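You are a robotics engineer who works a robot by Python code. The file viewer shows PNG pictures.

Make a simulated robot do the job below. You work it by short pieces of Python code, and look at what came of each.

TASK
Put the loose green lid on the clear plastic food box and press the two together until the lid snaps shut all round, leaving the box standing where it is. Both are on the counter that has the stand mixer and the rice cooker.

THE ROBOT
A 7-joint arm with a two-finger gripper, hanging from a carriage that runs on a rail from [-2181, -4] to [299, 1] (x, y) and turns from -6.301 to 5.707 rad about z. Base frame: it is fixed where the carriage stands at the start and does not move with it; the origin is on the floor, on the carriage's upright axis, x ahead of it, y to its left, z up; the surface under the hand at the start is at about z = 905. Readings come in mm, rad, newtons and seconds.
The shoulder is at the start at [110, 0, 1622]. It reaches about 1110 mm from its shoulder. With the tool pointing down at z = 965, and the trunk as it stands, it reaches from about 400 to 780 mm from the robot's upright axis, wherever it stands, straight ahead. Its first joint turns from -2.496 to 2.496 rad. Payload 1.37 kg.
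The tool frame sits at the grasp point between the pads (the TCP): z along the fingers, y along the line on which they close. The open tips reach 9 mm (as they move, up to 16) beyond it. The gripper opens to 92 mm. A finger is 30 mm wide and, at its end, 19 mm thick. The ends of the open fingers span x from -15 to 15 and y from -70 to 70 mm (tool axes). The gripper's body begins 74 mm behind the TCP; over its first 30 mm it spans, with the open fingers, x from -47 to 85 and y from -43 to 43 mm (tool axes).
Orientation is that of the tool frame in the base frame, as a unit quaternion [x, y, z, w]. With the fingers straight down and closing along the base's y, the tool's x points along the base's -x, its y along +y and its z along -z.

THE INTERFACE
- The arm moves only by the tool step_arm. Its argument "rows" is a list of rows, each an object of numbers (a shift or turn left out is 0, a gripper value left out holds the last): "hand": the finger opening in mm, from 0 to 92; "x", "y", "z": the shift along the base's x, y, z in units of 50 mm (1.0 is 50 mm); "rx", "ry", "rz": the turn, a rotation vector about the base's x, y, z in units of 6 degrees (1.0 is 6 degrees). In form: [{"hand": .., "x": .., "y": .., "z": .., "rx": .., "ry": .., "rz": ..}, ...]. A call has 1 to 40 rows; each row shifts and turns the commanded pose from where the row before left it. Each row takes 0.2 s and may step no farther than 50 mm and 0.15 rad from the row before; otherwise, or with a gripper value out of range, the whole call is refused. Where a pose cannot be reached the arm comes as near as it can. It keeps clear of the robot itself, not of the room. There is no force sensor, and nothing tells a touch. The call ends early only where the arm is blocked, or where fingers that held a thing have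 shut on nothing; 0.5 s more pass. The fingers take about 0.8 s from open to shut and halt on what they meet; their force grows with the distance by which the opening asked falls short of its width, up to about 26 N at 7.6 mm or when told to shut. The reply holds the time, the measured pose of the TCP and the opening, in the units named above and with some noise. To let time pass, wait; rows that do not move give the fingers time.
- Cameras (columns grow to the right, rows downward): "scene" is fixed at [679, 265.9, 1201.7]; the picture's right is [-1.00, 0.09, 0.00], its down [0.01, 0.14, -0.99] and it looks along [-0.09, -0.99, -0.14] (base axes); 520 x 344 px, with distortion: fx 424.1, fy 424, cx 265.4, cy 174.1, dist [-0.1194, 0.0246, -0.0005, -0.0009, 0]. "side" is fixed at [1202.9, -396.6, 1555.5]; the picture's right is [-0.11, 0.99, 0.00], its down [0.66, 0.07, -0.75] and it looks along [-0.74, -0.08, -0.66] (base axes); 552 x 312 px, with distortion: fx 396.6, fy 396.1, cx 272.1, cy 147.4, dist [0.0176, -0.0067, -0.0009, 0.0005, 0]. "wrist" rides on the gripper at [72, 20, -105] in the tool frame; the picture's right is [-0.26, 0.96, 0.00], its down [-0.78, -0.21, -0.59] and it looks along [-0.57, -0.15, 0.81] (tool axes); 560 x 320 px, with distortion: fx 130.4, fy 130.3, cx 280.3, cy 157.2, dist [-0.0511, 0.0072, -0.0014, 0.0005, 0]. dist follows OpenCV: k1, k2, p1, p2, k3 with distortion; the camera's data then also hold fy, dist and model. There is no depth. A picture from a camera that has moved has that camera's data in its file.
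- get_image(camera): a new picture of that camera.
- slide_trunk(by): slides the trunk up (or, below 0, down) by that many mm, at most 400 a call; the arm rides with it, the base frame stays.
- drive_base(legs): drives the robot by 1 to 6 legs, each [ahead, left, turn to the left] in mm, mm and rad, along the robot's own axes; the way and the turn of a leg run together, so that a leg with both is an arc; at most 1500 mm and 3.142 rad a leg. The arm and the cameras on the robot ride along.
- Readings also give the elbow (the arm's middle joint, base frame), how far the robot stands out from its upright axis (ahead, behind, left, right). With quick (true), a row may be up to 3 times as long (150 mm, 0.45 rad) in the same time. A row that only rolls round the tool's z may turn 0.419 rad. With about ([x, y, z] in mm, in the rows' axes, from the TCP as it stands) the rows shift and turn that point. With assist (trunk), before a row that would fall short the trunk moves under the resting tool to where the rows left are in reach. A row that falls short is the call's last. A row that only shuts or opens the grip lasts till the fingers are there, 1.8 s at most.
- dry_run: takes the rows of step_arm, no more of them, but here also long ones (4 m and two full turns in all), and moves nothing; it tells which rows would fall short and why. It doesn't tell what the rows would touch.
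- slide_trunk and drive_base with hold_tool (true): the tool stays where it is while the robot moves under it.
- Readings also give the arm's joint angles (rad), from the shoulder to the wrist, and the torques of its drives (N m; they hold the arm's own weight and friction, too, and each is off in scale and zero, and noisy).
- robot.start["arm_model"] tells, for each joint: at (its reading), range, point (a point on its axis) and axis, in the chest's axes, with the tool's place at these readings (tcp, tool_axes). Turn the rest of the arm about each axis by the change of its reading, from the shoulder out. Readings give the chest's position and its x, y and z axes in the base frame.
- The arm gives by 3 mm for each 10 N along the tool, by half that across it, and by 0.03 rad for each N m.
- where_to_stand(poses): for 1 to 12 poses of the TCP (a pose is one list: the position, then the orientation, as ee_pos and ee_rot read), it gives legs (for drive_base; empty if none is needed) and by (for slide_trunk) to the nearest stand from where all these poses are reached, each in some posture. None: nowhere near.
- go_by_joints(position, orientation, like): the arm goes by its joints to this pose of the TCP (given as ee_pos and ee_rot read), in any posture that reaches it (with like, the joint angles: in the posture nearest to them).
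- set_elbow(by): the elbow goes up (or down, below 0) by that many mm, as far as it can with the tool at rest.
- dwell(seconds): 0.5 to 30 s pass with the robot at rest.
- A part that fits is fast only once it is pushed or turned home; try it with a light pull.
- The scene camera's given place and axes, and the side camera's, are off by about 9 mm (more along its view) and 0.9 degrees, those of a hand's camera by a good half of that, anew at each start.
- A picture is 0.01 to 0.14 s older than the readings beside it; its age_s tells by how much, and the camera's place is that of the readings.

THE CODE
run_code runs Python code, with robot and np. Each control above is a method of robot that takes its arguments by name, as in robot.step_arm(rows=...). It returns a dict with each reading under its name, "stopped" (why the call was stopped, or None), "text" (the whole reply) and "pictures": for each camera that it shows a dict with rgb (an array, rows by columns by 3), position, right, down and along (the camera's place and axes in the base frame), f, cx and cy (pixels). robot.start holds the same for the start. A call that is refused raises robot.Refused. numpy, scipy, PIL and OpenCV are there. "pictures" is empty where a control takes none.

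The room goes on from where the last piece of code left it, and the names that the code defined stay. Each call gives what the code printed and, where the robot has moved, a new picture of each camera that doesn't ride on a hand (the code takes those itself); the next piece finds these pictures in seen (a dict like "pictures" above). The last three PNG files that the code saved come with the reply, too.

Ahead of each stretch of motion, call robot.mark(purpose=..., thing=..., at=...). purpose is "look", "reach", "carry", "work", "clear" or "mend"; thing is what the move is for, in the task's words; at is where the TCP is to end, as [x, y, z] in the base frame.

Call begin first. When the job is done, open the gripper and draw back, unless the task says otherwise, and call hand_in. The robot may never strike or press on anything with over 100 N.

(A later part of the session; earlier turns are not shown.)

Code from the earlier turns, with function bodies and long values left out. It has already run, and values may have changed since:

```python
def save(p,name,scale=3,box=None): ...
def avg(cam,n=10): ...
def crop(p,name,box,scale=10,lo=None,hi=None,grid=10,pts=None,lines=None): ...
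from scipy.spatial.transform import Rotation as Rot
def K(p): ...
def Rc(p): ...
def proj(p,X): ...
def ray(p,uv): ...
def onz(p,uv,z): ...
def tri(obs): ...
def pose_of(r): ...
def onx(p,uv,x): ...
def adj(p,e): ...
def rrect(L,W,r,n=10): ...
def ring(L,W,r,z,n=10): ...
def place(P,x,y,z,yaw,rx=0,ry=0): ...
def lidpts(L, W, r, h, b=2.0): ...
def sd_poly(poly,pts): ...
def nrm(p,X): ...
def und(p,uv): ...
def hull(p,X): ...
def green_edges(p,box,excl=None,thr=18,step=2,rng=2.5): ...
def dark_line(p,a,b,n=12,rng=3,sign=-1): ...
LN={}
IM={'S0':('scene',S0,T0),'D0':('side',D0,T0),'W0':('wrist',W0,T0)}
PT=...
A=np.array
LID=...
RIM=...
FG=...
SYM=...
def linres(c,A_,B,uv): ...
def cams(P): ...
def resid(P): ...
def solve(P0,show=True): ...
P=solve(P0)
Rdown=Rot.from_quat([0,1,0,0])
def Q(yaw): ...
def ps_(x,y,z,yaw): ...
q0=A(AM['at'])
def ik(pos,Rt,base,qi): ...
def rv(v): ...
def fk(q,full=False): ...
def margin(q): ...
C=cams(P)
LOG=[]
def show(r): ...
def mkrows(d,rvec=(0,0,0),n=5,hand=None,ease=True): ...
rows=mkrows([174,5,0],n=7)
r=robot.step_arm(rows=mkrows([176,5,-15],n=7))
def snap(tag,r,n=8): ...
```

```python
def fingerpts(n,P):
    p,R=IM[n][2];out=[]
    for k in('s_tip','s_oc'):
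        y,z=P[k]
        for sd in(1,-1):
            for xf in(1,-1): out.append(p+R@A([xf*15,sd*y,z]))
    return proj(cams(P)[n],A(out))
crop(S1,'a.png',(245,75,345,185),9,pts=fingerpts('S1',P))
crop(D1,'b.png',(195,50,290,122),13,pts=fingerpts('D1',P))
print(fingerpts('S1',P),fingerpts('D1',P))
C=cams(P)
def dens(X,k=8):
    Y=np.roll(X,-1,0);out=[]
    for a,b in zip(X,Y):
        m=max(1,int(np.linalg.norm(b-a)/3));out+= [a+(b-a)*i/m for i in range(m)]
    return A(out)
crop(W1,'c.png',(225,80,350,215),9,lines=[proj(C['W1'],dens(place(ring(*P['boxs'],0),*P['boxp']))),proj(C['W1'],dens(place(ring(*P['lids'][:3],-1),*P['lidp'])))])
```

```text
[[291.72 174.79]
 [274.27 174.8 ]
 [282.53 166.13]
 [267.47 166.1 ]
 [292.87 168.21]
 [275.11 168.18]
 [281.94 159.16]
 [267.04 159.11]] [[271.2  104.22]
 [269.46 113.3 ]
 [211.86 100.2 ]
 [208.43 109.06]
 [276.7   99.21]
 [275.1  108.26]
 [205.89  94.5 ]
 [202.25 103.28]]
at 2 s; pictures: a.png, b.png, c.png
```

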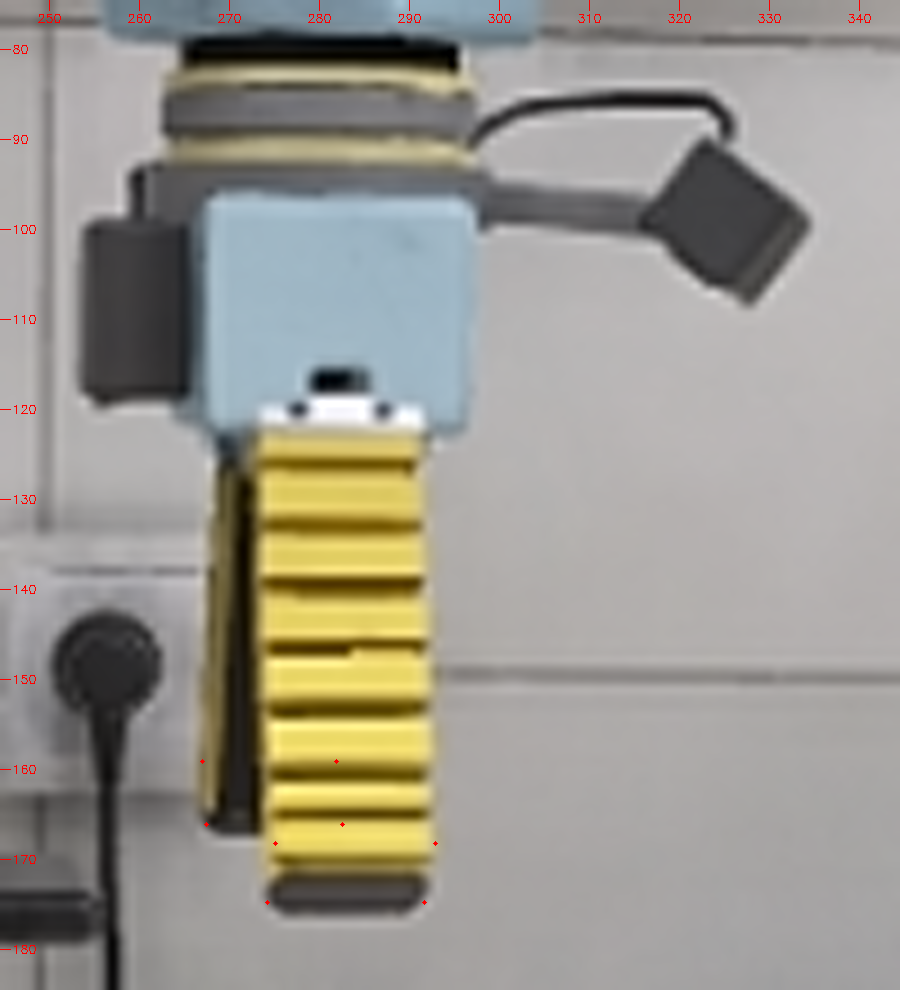

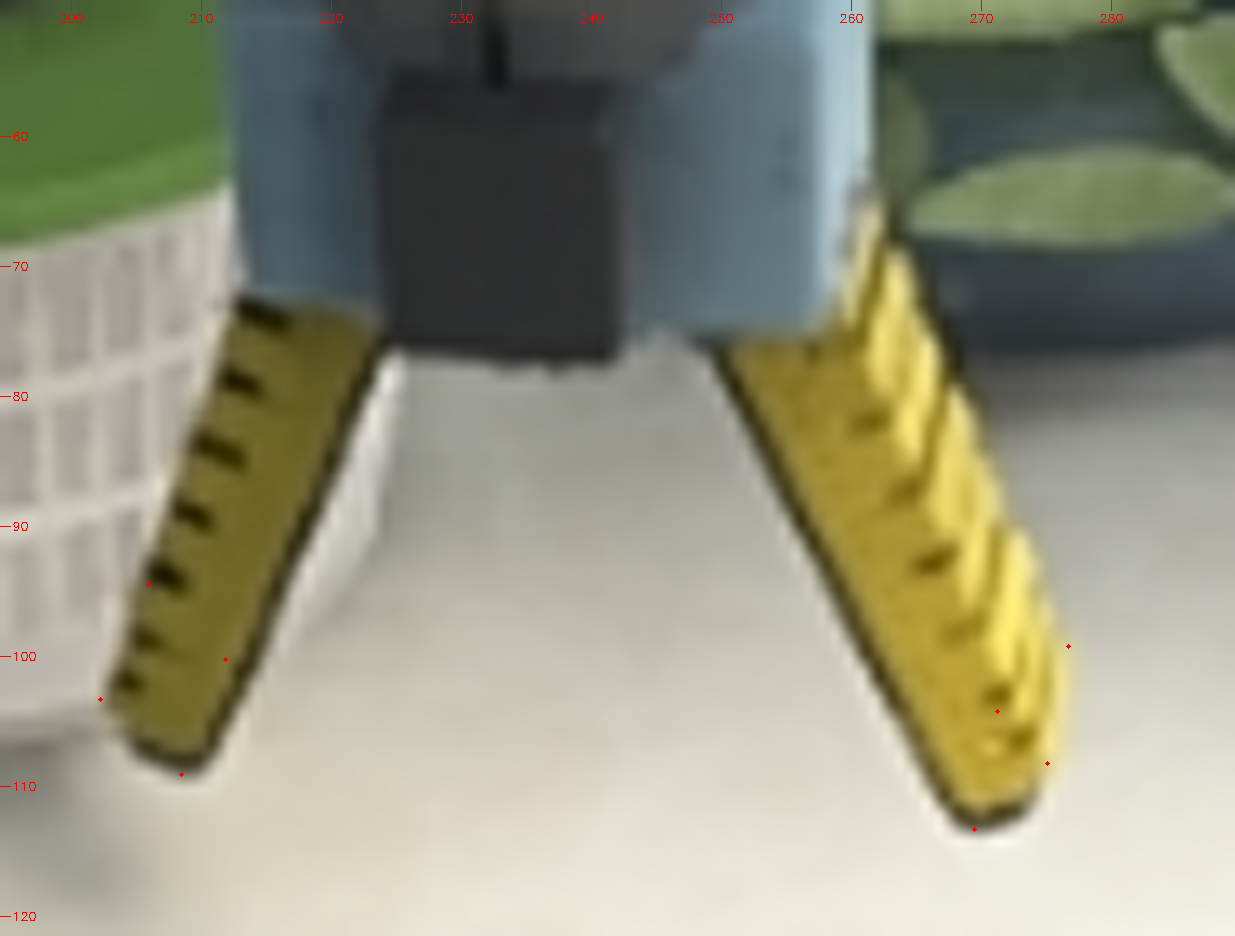

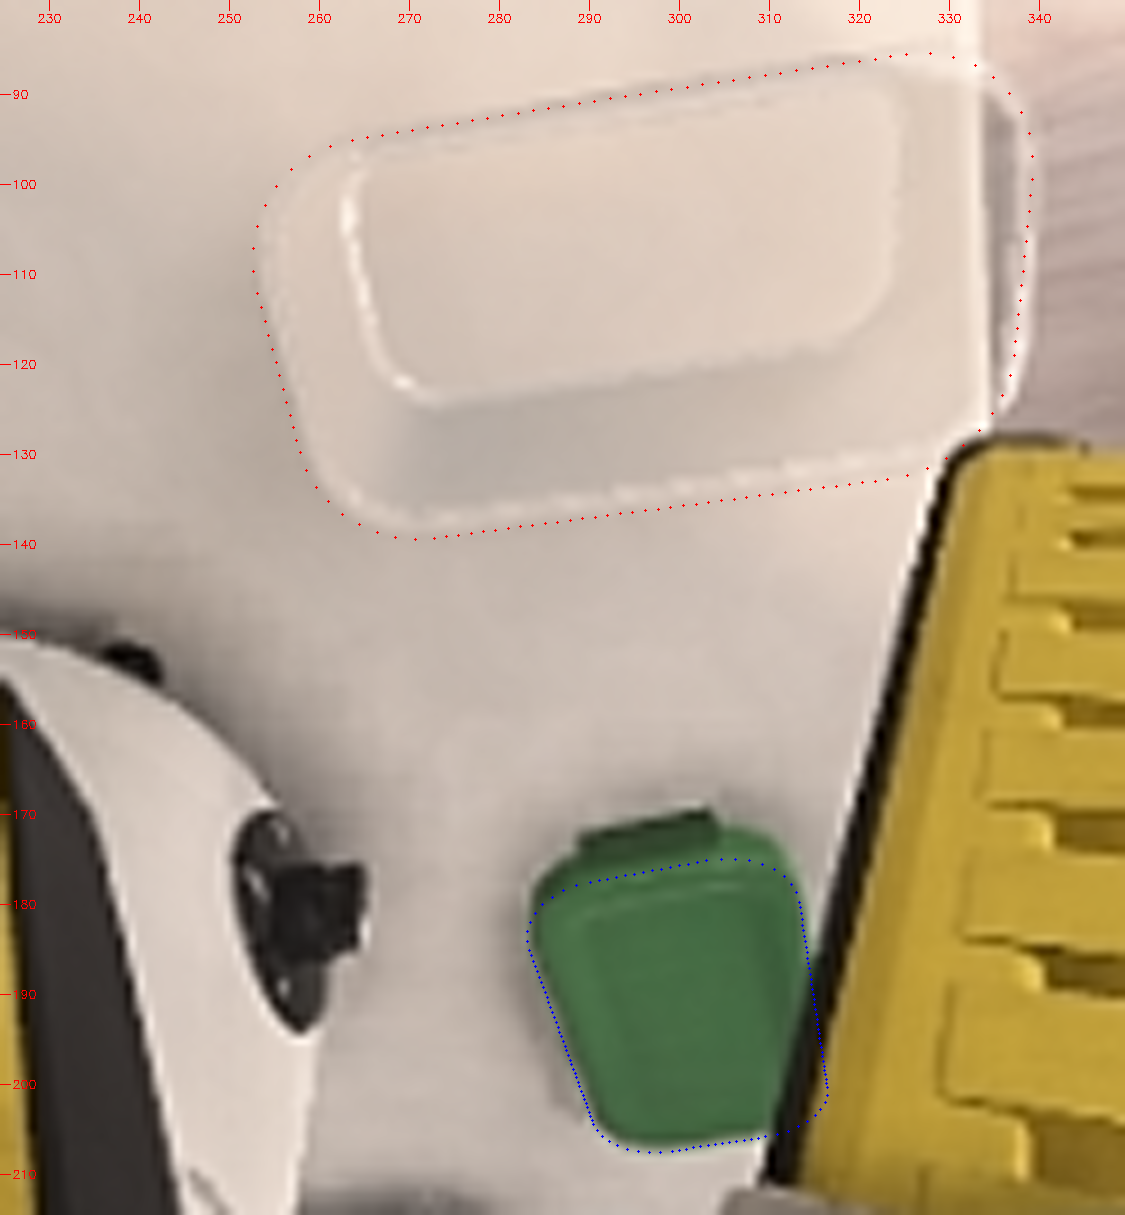

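```python
SYM['tip']+=[('S1',1,1,(292,176)),('S1',1,-1,(274.2,176)),('S1',-1,-1,(267,167.2)),('D1',-1,-1,(208.7,109.1)),('D1',1,-1,(269.6,113.3))]
SYM['oc']+=[('D1',-1,-1,(202.3,103.8)),('D1',1,-1,(275,108.5))]
FG+=[('D1','in',-1,-1,[(210.2,106),(212.8,100),(217.3,90),(221.8,80)]),('D1','in',1,-1,[(267.6,110),(262.4,100),(257,90),(251.8,80)])]
RIM+=[('W1',A([(253.3,104),(253.6,110),(255.8,120),(258.3,130),(262,135.7),(270,138.6),(280,137.6),(290,136.3),(300,135),(310,133.5),(320,132.1),(338.3,122),(339.6,112),(340.2,102),(339,92),(335,87.3),(327,84.8),(315,86),(300,88.3),(285,91),(270,93.8),(262,95.3),(256,99.3)]))]
eW=green_edges(W1,(278,165,318,212),excl=lambda q:(q[1]<176 and 286<q[0]<307) or (q[0]>308 and q[1]>181))
LID+=[('W1',eW)]
PT['foot2'][0].append(('W1',(239,153.2)));PT['dial'][0].append(('W1',(265,180.3)));PT['sockBL'][0].append(('W1',(87.3,202)));PT['sockBR'][0].append(('W1',(35,178.3)))
LN['h1'].append(('W1',dark_line(W1,(68,222.5),(163,260.5),6)));LN['h0'].append(('W1',dark_line(W1,(5,46),(125,148),6)));LN['v1'].append(('W1',dark_line(W1,(82,191.5),(115,170),3)))
P=solve(P)
r=robot.drive_base(legs=[[297,0,0]]);show(r)
snap('2',r)
C=cams(P)
crop(W2,'a.png',(190,50,380,220),7,lines=[proj(C['W2'],dens(place(ring(*P['lids'][:3],-1),*P['lidp'])))])
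crop(S2,'b.png',(75,75,185,185),9,pts=fingerpts('S2',P))
crop(D2,'c.png',(140,160,280,280),9,pts=fingerpts('D2',P))
print(fingerpts('S2',P),fingerpts('D2',P))
```

```text
scene [-5.27 -3.52 16.07 -0.07  0.2  -0.86] +- [1.92 1.67 2.39 0.1  0.13 0.03]
side [ 4.39  4.84 -2.67 -0.01  0.33 -0.11] +- [1.78 1.75 2.64 0.11 0.13 0.13]
wrist [ 2.66 -3.29 -3.75 -0.61  0.26 -0.37] +- [0.31 0.68 0.92 0.08 0.13 0.12]
wall [-996.27    0.14] +- [1.7  0.13]
hz [ 904.98 1098.4  1307.5 ] +- [1.41 1.13 1.32]
vx [1239.66  611.31  -15.  ] +- [2.69 1.23 2.27]
lidp [ 881.61 -519.4   930.22   -0.03] +- [1.18 0.9  1.   0.4 ]
lids [169.65  97.38  28.71  16.5 ] +- [1.06 0.58 1.23 0.66]
boxp [ 598.22 -486.66  962.62   83.82] +- [0.52 0.59 1.   0.43]
boxs [163.31  90.51  26.77] +- [1.08 0.75 1.63]
bots [146.46  65.98] +- [6.07 2.63]
fin [54.06  0.43 14.7 ] +- [0.52 0.01 0.33]
s_n1 [ 32.92 -67.97] +- [0.4  1.02]
s_n2 [ 37.39 -57.12] +- [0.55 1.05]
s_oc [70.03 -4.29] +- [0.49 0.96]
s_tip [59.52  8.97] +- [0.55 0.67]
{'prscene': 1.17, 'prside': 0.61, 'prwrist': 1.11, 'knob': 0.18, 'spk': 0.0, 'spot': 0.2, 'disc': 0.03, 'foot1': 0.28, 'foot2': 0.47, 'plug': 0.59, 'sockTR': 0.53, 'sockBR': 0.31, 'sockBL': 0.34, 'sockTL': 0.15, 'dial': 0.34, 'h1': 0.34, 'h0': 1.37, 'h2': 0.35, 'v1': 0.31, 'v2': 0.41, 'v0': 0.54, 'zc': 0.09, 'lidS0': 0.23, 'lidD0': 0.23, 'lidW0': 0.47, 'lidW1': 0.23, 'rimS0': 0.6, 'rimD0': 0.46, 'rimW1': 0.63, 'rimtS0': 0.15, 'rimtD0': 0.56, 'botS0': 0.12, 'botD0': 0.24, 'botW0': 0.17, 'fin': 0.61, 's_n1': 0.43, 's_n2': 1.13, 's_oc': 0.7, 's_tip': 0.91, 'fp': 0.35}
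t 4.2 stopped None pos [ 877.7 -523.1 1107.9] rpy [ 0.    0.   -0.23] w 91.7
  q [1.196, 0.483, -0.248, 0.037, -0.058, -0.536, -0.707] tau [1.73, 22.27, -0.42, 3.03, 0.31, -0.21, 0.14] base [296.3, 0.5, -0.005] chest [295.6, 0.4, 1538.4]
[[117.28 174.6 ]
 [ 99.38 174.55]
 [132.71 165.81]
 [117.29 165.77]
 [115.4  167.54]
 [ 97.19 167.49]
 [133.69 158.47]
 [118.42 158.42]] [[246.24 223.68]
 [242.72 241.29]
 [164.71 216.05]
 [157.9  233.06]
 [253.33 218.48]
 [250.04 236.19]
 [155.89 209.47]
 [148.62 226.46]]
at 4 s; pictures: scene, side, a.png, b.png, c.png
```

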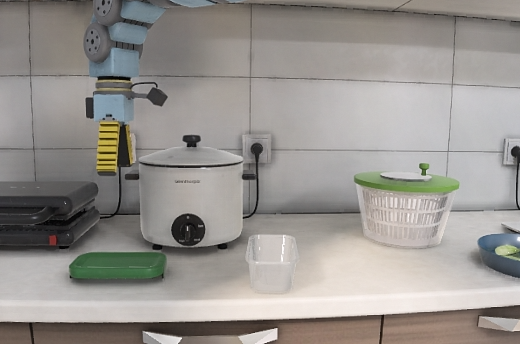

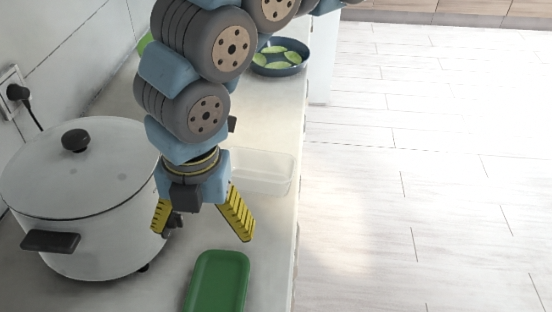

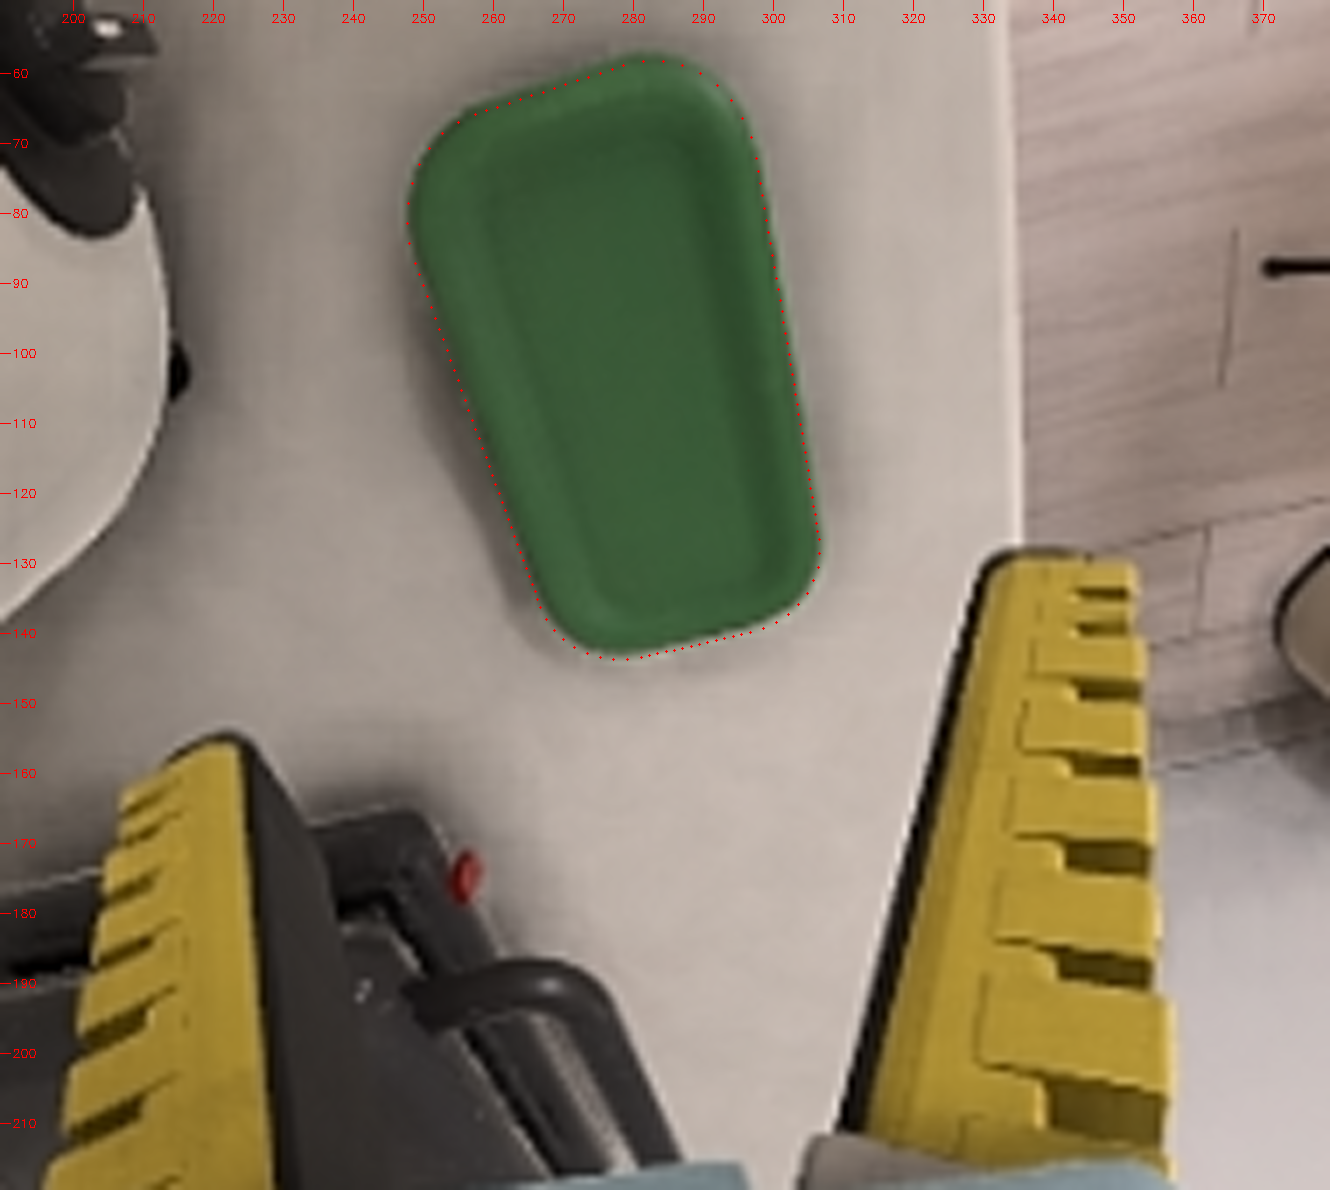

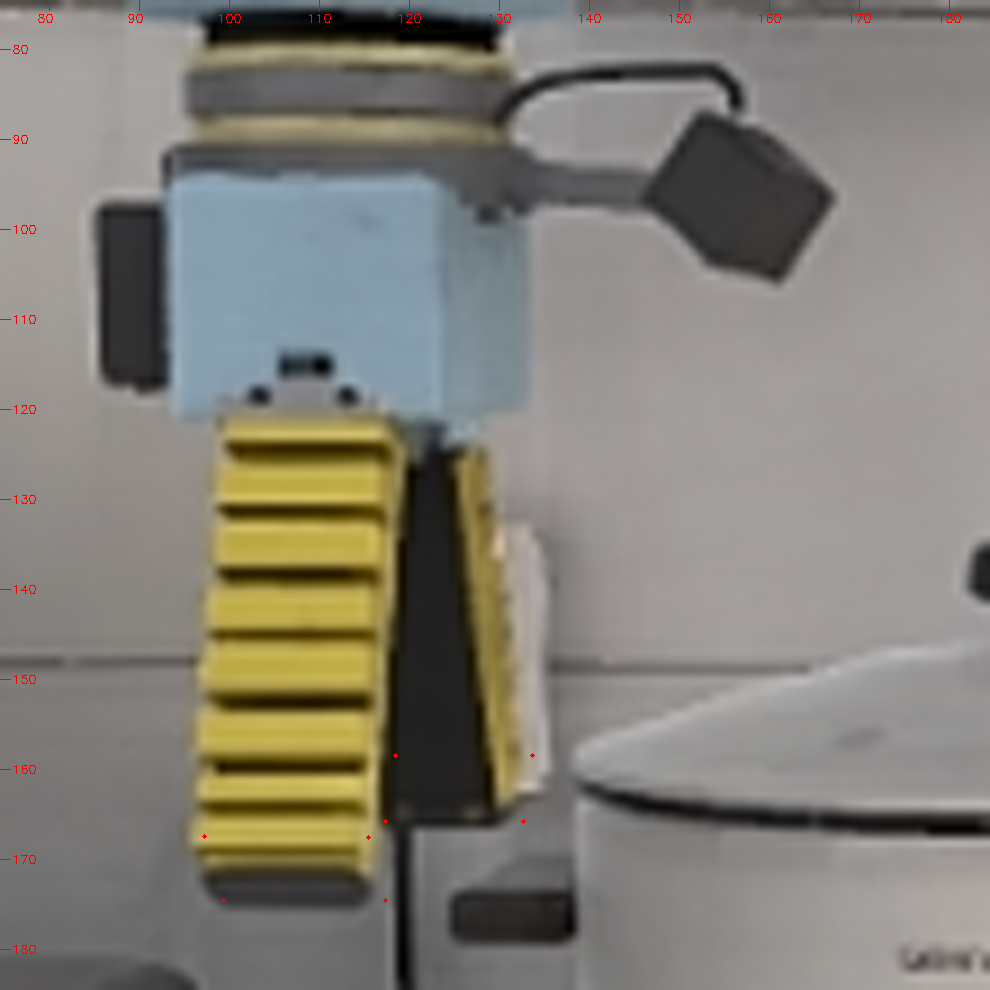

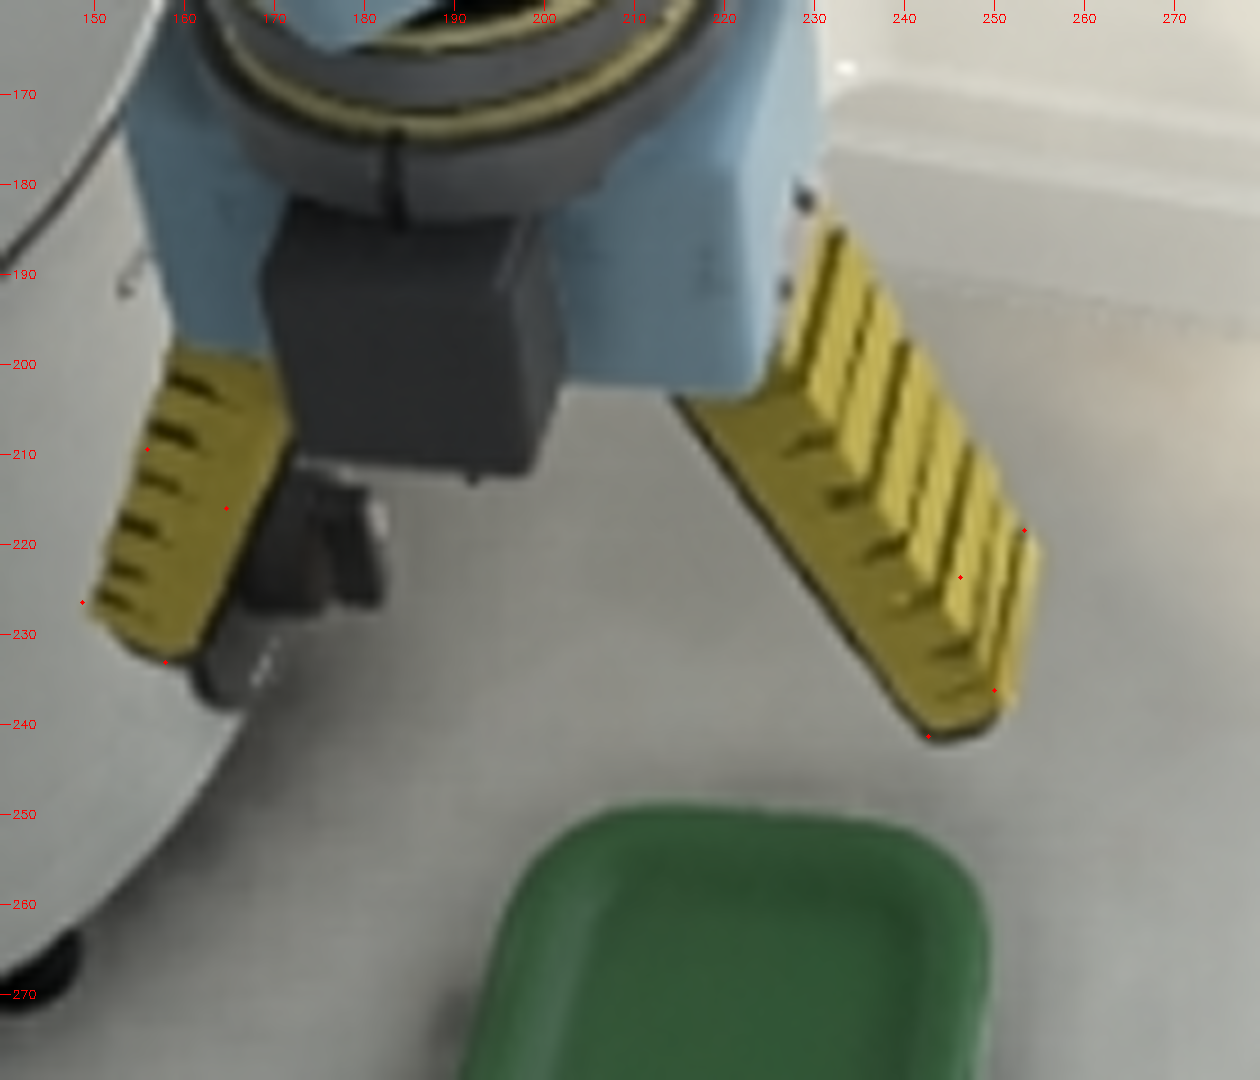

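```python
Rs=[IM[n][2][1].T@Rc(IM[n][1]) for n in('W0','W1','W2')]
RCT=Rot.from_matrix(A(Rs)).mean().as_matrix();print(RCT*100)
PCT=A([72.2,19.9,-105.4])
def tool_from_cam(p):
    R=Rot.from_matrix(Rc(p)).as_matrix()@RCT.T; return p['position']-R@PCT,R
def eul(R): return (Rot.from_matrix(R)*Rdown.inv()).as_euler('xyz',degrees=True)
for n in('W0','W1','W2'):
    p,R=tool_from_cam(IM[n][1]);print(n,p,eul(R),IM[n][2][0],eul(IM[n][2][1]))
for i in range(3):
    p,R=tool_from_cam(robot.get_image(camera='wrist')['pictures']['wrist']);print(p,eul(R))
```

```text
[[-26.2  -77.98 -56.86]
 [ 96.51 -21.13 -15.49]
 [  0.07 -58.93  80.79]]
W0 [ 408.12 -525.31 1121.6 ] [-0.07  0.02 -0.14] [ 408.4 -524.7 1121.1] [ 0.    0.   -0.06]
W1 [ 584.35 -519.34 1108.07] [ 0.1   0.08 -0.01] [ 584.2 -519.7 1108. ] [-0.    0.11 -0.11]
W2 [ 878.68 -521.46 1107.78] [-0.03  0.02 -0.25] [ 877.7 -523.1 1107.9] [ 0.    0.   -0.23]
[ 878.68 -521.46 1107.78] [-0.03  0.02 -0.25]
[ 878.68 -521.46 1107.78] [-0.03  0.02 -0.25]
[ 878.68 -521.46 1107.78] [-0.03  0.02 -0.25]
at 4 s; pictures: none, as the robot has not moved
```

```python
r=robot.slide_trunk(by=-138);show(r)
snap('3',r)
p,R=tool_from_cam(W3);print(p,eul(R))
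C=cams(P)
crop(W3,'a.png',(170,20,400,240),5,lines=[proj(C['W3'],dens(place(ring(*P['lids'][:3],-1),*P['lidp'])))])
crop(S3,'b.png',(60,180,180,290),9,pts=fingerpts('S3',P))
crop(D3,'c.png',(160,230,280,312),11,pts=fingerpts('D3',P))
print(fingerpts('S3',P),fingerpts('D3',P))
```

```text
t 6.6 stopped None pos [ 878.5 -522.   970.9] rpy [ 0.    0.   -0.23] w 91.7
  q [1.196, 0.482, -0.248, 0.037, -0.059, -0.536, -0.707] tau [1.54, 21.98, -0.48, 4.2, 0.32, -0.36, 0.11] base [292.6, 0.4, -0.003] chest [296.4, 0.2, 1400.2]
[ 878.83 -522.56  970.58] [ 0.05  0.   -0.21]
[[119.99 253.31]
 [102.6  253.28]
 [134.5  233.98]
 [119.45 233.98]
 [118.11 247.84]
 [100.43 247.81]
 [135.35 226.17]
 [120.44 226.16]] [[249.98 275.86]
 [247.09 292.85]
 [179.43 268.52]
 [174.09 285.01]
 [256.13 272.15]
 [253.42 289.27]
 [172.01 263.48]
 [166.34 279.99]]
at 7 s; pictures: scene, side, a.png, b.png, c.png
```

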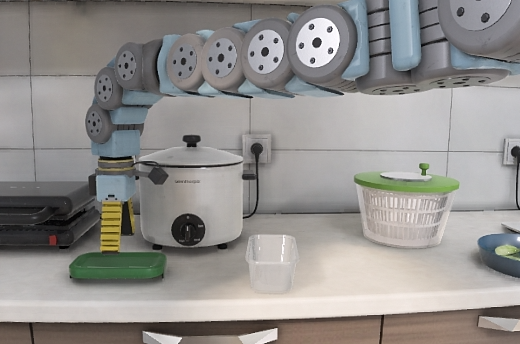

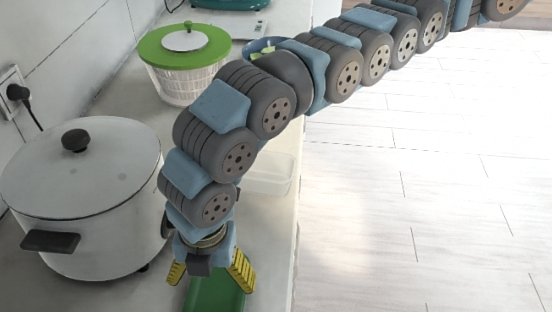

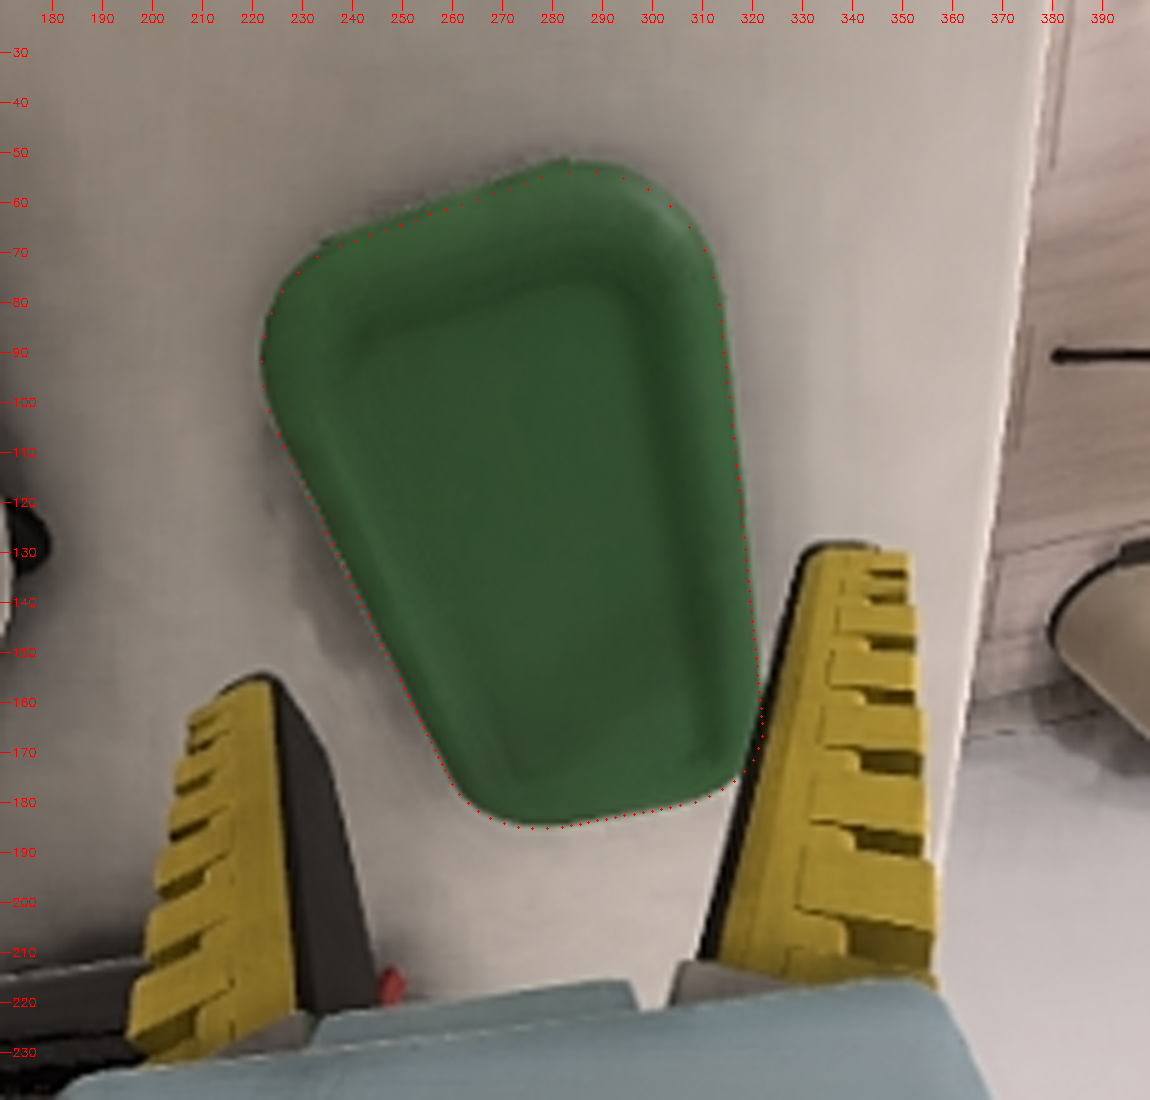

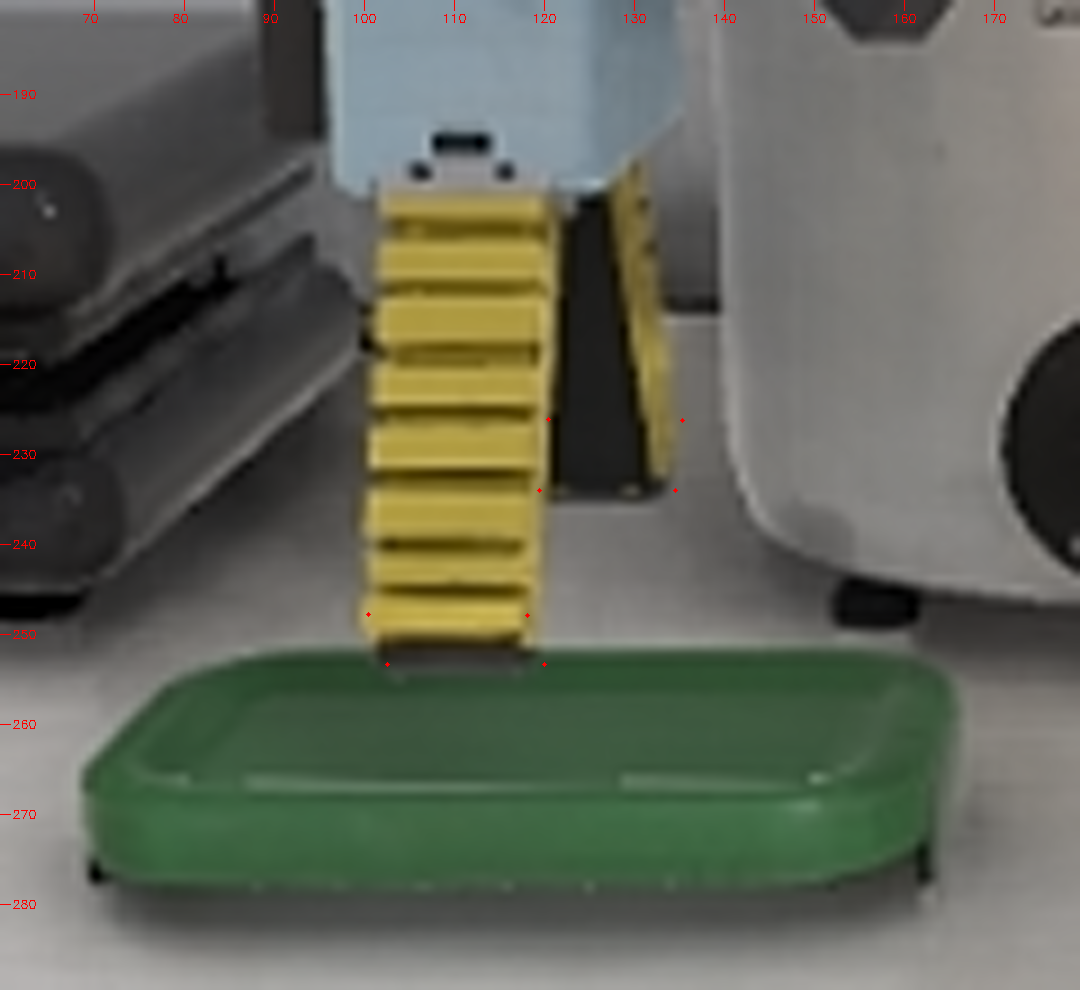

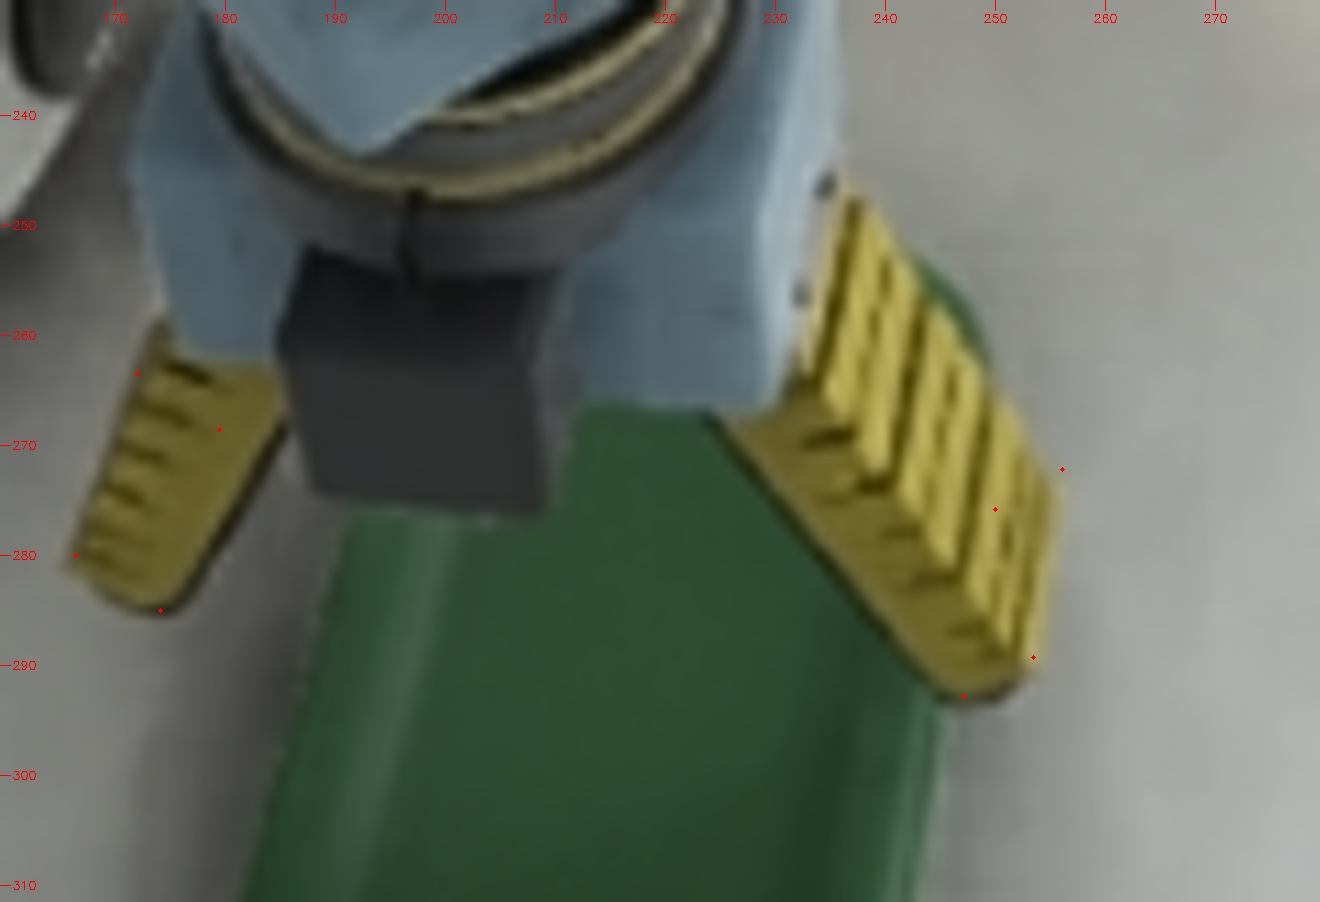

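```python
SYM['tip']+=[('S3',1,1,(119,254.3)),('S3',1,-1,(101.3,254.3)),('S3',-1,1,(133.8,235.1)),('D3',-1,-1,(173.8,285.8)),('D3',1,-1,(246.8,293.8))]
SYM['oc']+=[('D3',-1,-1,(165.5,281)),('D3',1,-1,(253.4,290.3)),('D3',1,1,(256,273.5))]
FG+=[('D3','in',-1,-1,[(176,283.3),(178.2,280),(184.3,270)]),('D3','in',1,-1,[(244,290.7),(235.3,280),(227.2,270)])]
eW3=green_edges(W3,(215,45,325,190),step=4,excl=lambda q:(q[1]<72 and 232<q[0]<286) or (q[0]>314 and q[1]>150))
eW2=green_edges(W2,(240,50,315,150),step=4)
LID+=[('W3',eW3),('W2',eW2)]
for n in('2','3'):
    Tn=tool_from_cam(IM['W'+n][1]);Tn=((Tn[0]+IM['W'+n][2][0])/2,Tn[1])
    for k in'SDW': IM[k+n]=IM[k+n][:2]+(Tn,)
P['lids']=np.r_[P['lids'][:4],2.5]
P=solve(P)
C=cams(P)
crop(W3,'a.png',(200,40,360,200),7,pts=eW3)
```

```text
scene [-4.4  -3.9  19.09 -0.07  0.16 -0.85] +- [1.42 1.45 1.07 0.09 0.09 0.03]
side [ 4.01  4.23 -0.47 -0.    0.35 -0.16] +- [1.55 1.64 1.25 0.11 0.12 0.07]
wrist [ 2.59 -3.14 -3.15 -0.62  0.27 -0.44] +- [0.2  0.61 0.73 0.07 0.07 0.09]
wall [-994.52    0.15] +- [1.51 0.11]
hz [ 906.1  1098.73 1307.05] +- [1.27 1.01 1.12]
vx [1237.37  611.4   -12.41] +- [1.46 0.69 1.71]
lidp [ 880.26 -518.95  931.52    0.06] +- [0.37 0.27 1.   0.19]
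lids [169.21  97.51  29.26  16.4    2.66] +- [0.72 0.54 0.74 0.72 1.43]
boxp [ 598.08 -486.77  963.6    83.86] +- [0.41 0.46 0.88 0.42]
boxs [162.68  90.03  26.95] +- [0.98 0.68 1.63]
bots [145.91  66.21] +- [5.61 2.5 ]
fin [53.92  0.43 14.55] +- [0.45 0.01 0.27]
s_n1 [ 32.74 -67.79] +- [0.38 0.91]
s_n2 [ 37.18 -56.99] +- [0.54 0.95]
s_oc [69.94 -4.3 ] +- [0.39 0.91]
s_tip [59.39  9.03] +- [0.42 0.67]
{'prscene': 1.26, 'prside': 0.56, 'prwrist': 1.12, 'knob': 0.11, 'spk': 0.04, 'spot': 0.27, 'disc': 0.05, 'foot1': 0.33, 'foot2': 0.46, 'plug': 0.59, 'sockTR': 0.57, 'sockBR': 0.33, 'sockBL': 0.37, 'sockTL': 0.15, 'dial': 0.33, 'h1': 0.34, 'h0': 1.4, 'h2': 0.34, 'v1': 0.46, 'v2': 0.4, 'v0': 0.54, 'zc': 0.28, 'lidS0': 0.22, 'lidD0': 0.29, 'lidW0': 0.57, 'lidW1': 0.22, 'lidW3': 0.24, 'lidW2': 0.24, 'rimS0': 0.61, 'rimD0': 0.39, 'rimW1': 0.57, 'rimtS0': 0.19, 'rimtD0': 0.61, 'botS0': 0.13, 'botD0': 0.25, 'botW0': 0.18, 'fin': 0.76, 's_n1': 0.47, 's_n2': 1.17, 's_oc': 0.67, 's_tip': 0.81, 'fp': 0.52}
at 7 s; pictures: a.png
```

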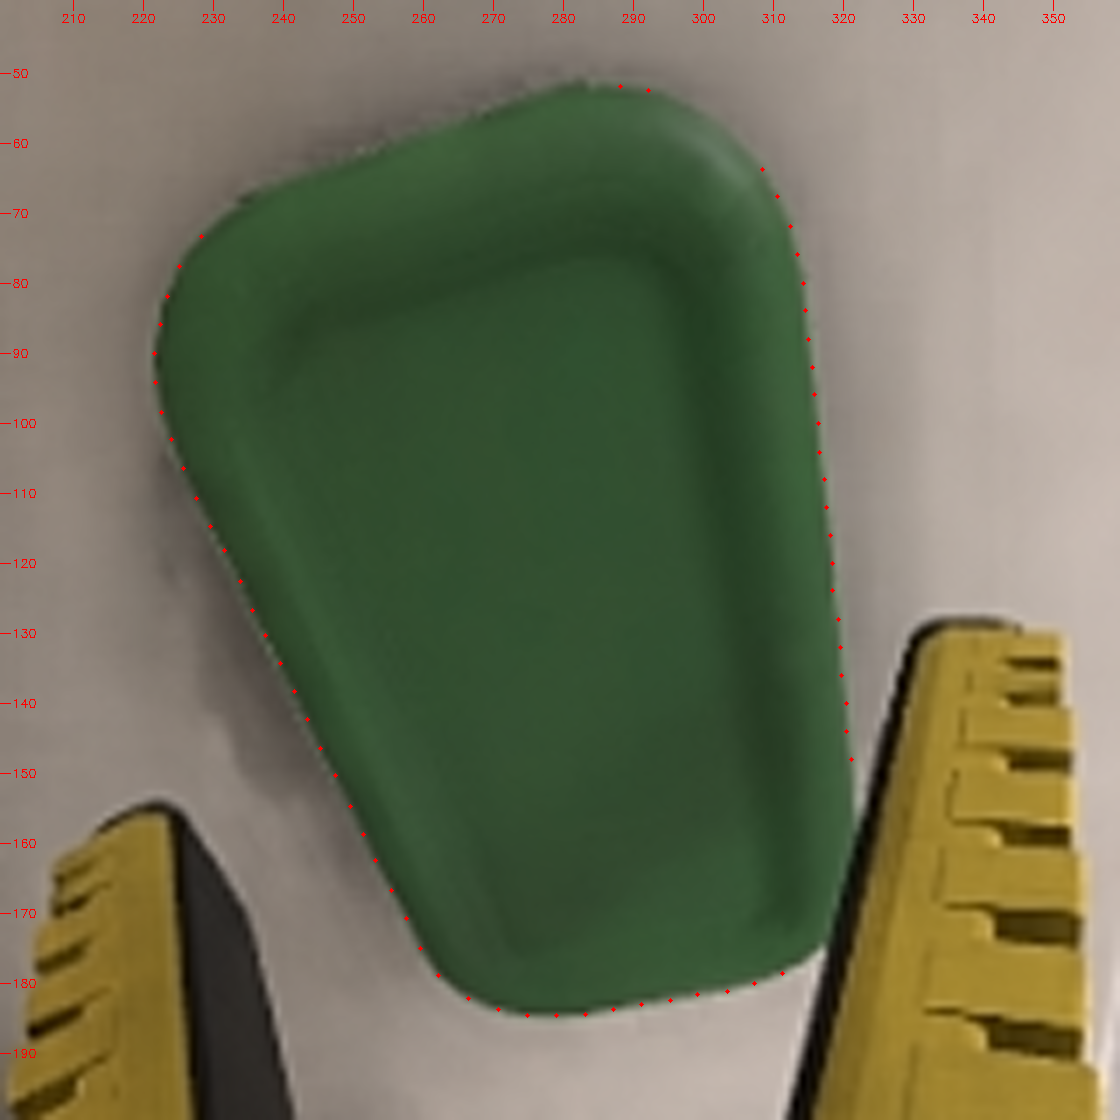

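```python
rows=mkrows([1.7,3.3,-43.2],[0,0,0.28],n=5)
d=robot.dry_run(rows=rows)['text'];print(d)
if d.startswith('every row'):
    r=robot.step_arm(rows=rows);show(r)
    p,R=pose_of(r)
    if r['stopped'] is None and abs(p[1]+519)<1.8 and abs(p[2]-927.5)<2:
        W4a=avg('wrist',2)
        r=robot.step_arm(rows=[{'hand':82}]);show(r)
    snap('4',r)
    C=cams(P)
    crop(W4,'a.png',(170,30,400,250),5,lines=[proj(C['W4'],dens(place(ring(*P['lids'][:3],-2),*P['lidp'])))])
    crop(S4,'b.png',(60,200,180,295),10)
    crop(D4,'c.png',(160,230,280,312),11)
```

```text
every row is in reach
t 8.3 stopped None pos [ 880.9 -517.7  926.7] rpy [ 0.    0.   -0.23] w 91.7
  q [1.089, 0.473, -0.178, 0.016, -0.052, -0.497, -0.735] tau [1.63, 23.43, -0.83, 3.56, 0.16, -0.21, 0.2] base [292.6, 0.4, -0.003] chest [296.2, 0.3, 1400.2]
t 8.9 stopped None pos [ 880.9 -517.7  926.6] rpy [ 0.    0.   -0.23] w 94.1
  q [1.089, 0.473, -0.178, 0.016, -0.052, -0.497, -0.735] tau [1.39, 24.78, -0.72, 3.82, 0.28, -0.14, 0.18] base [292.6, 0.4, -0.003] chest [296.2, 0.3, 1400.1]
at 9 s; pictures: scene, side, a.png, b.png, c.png
```

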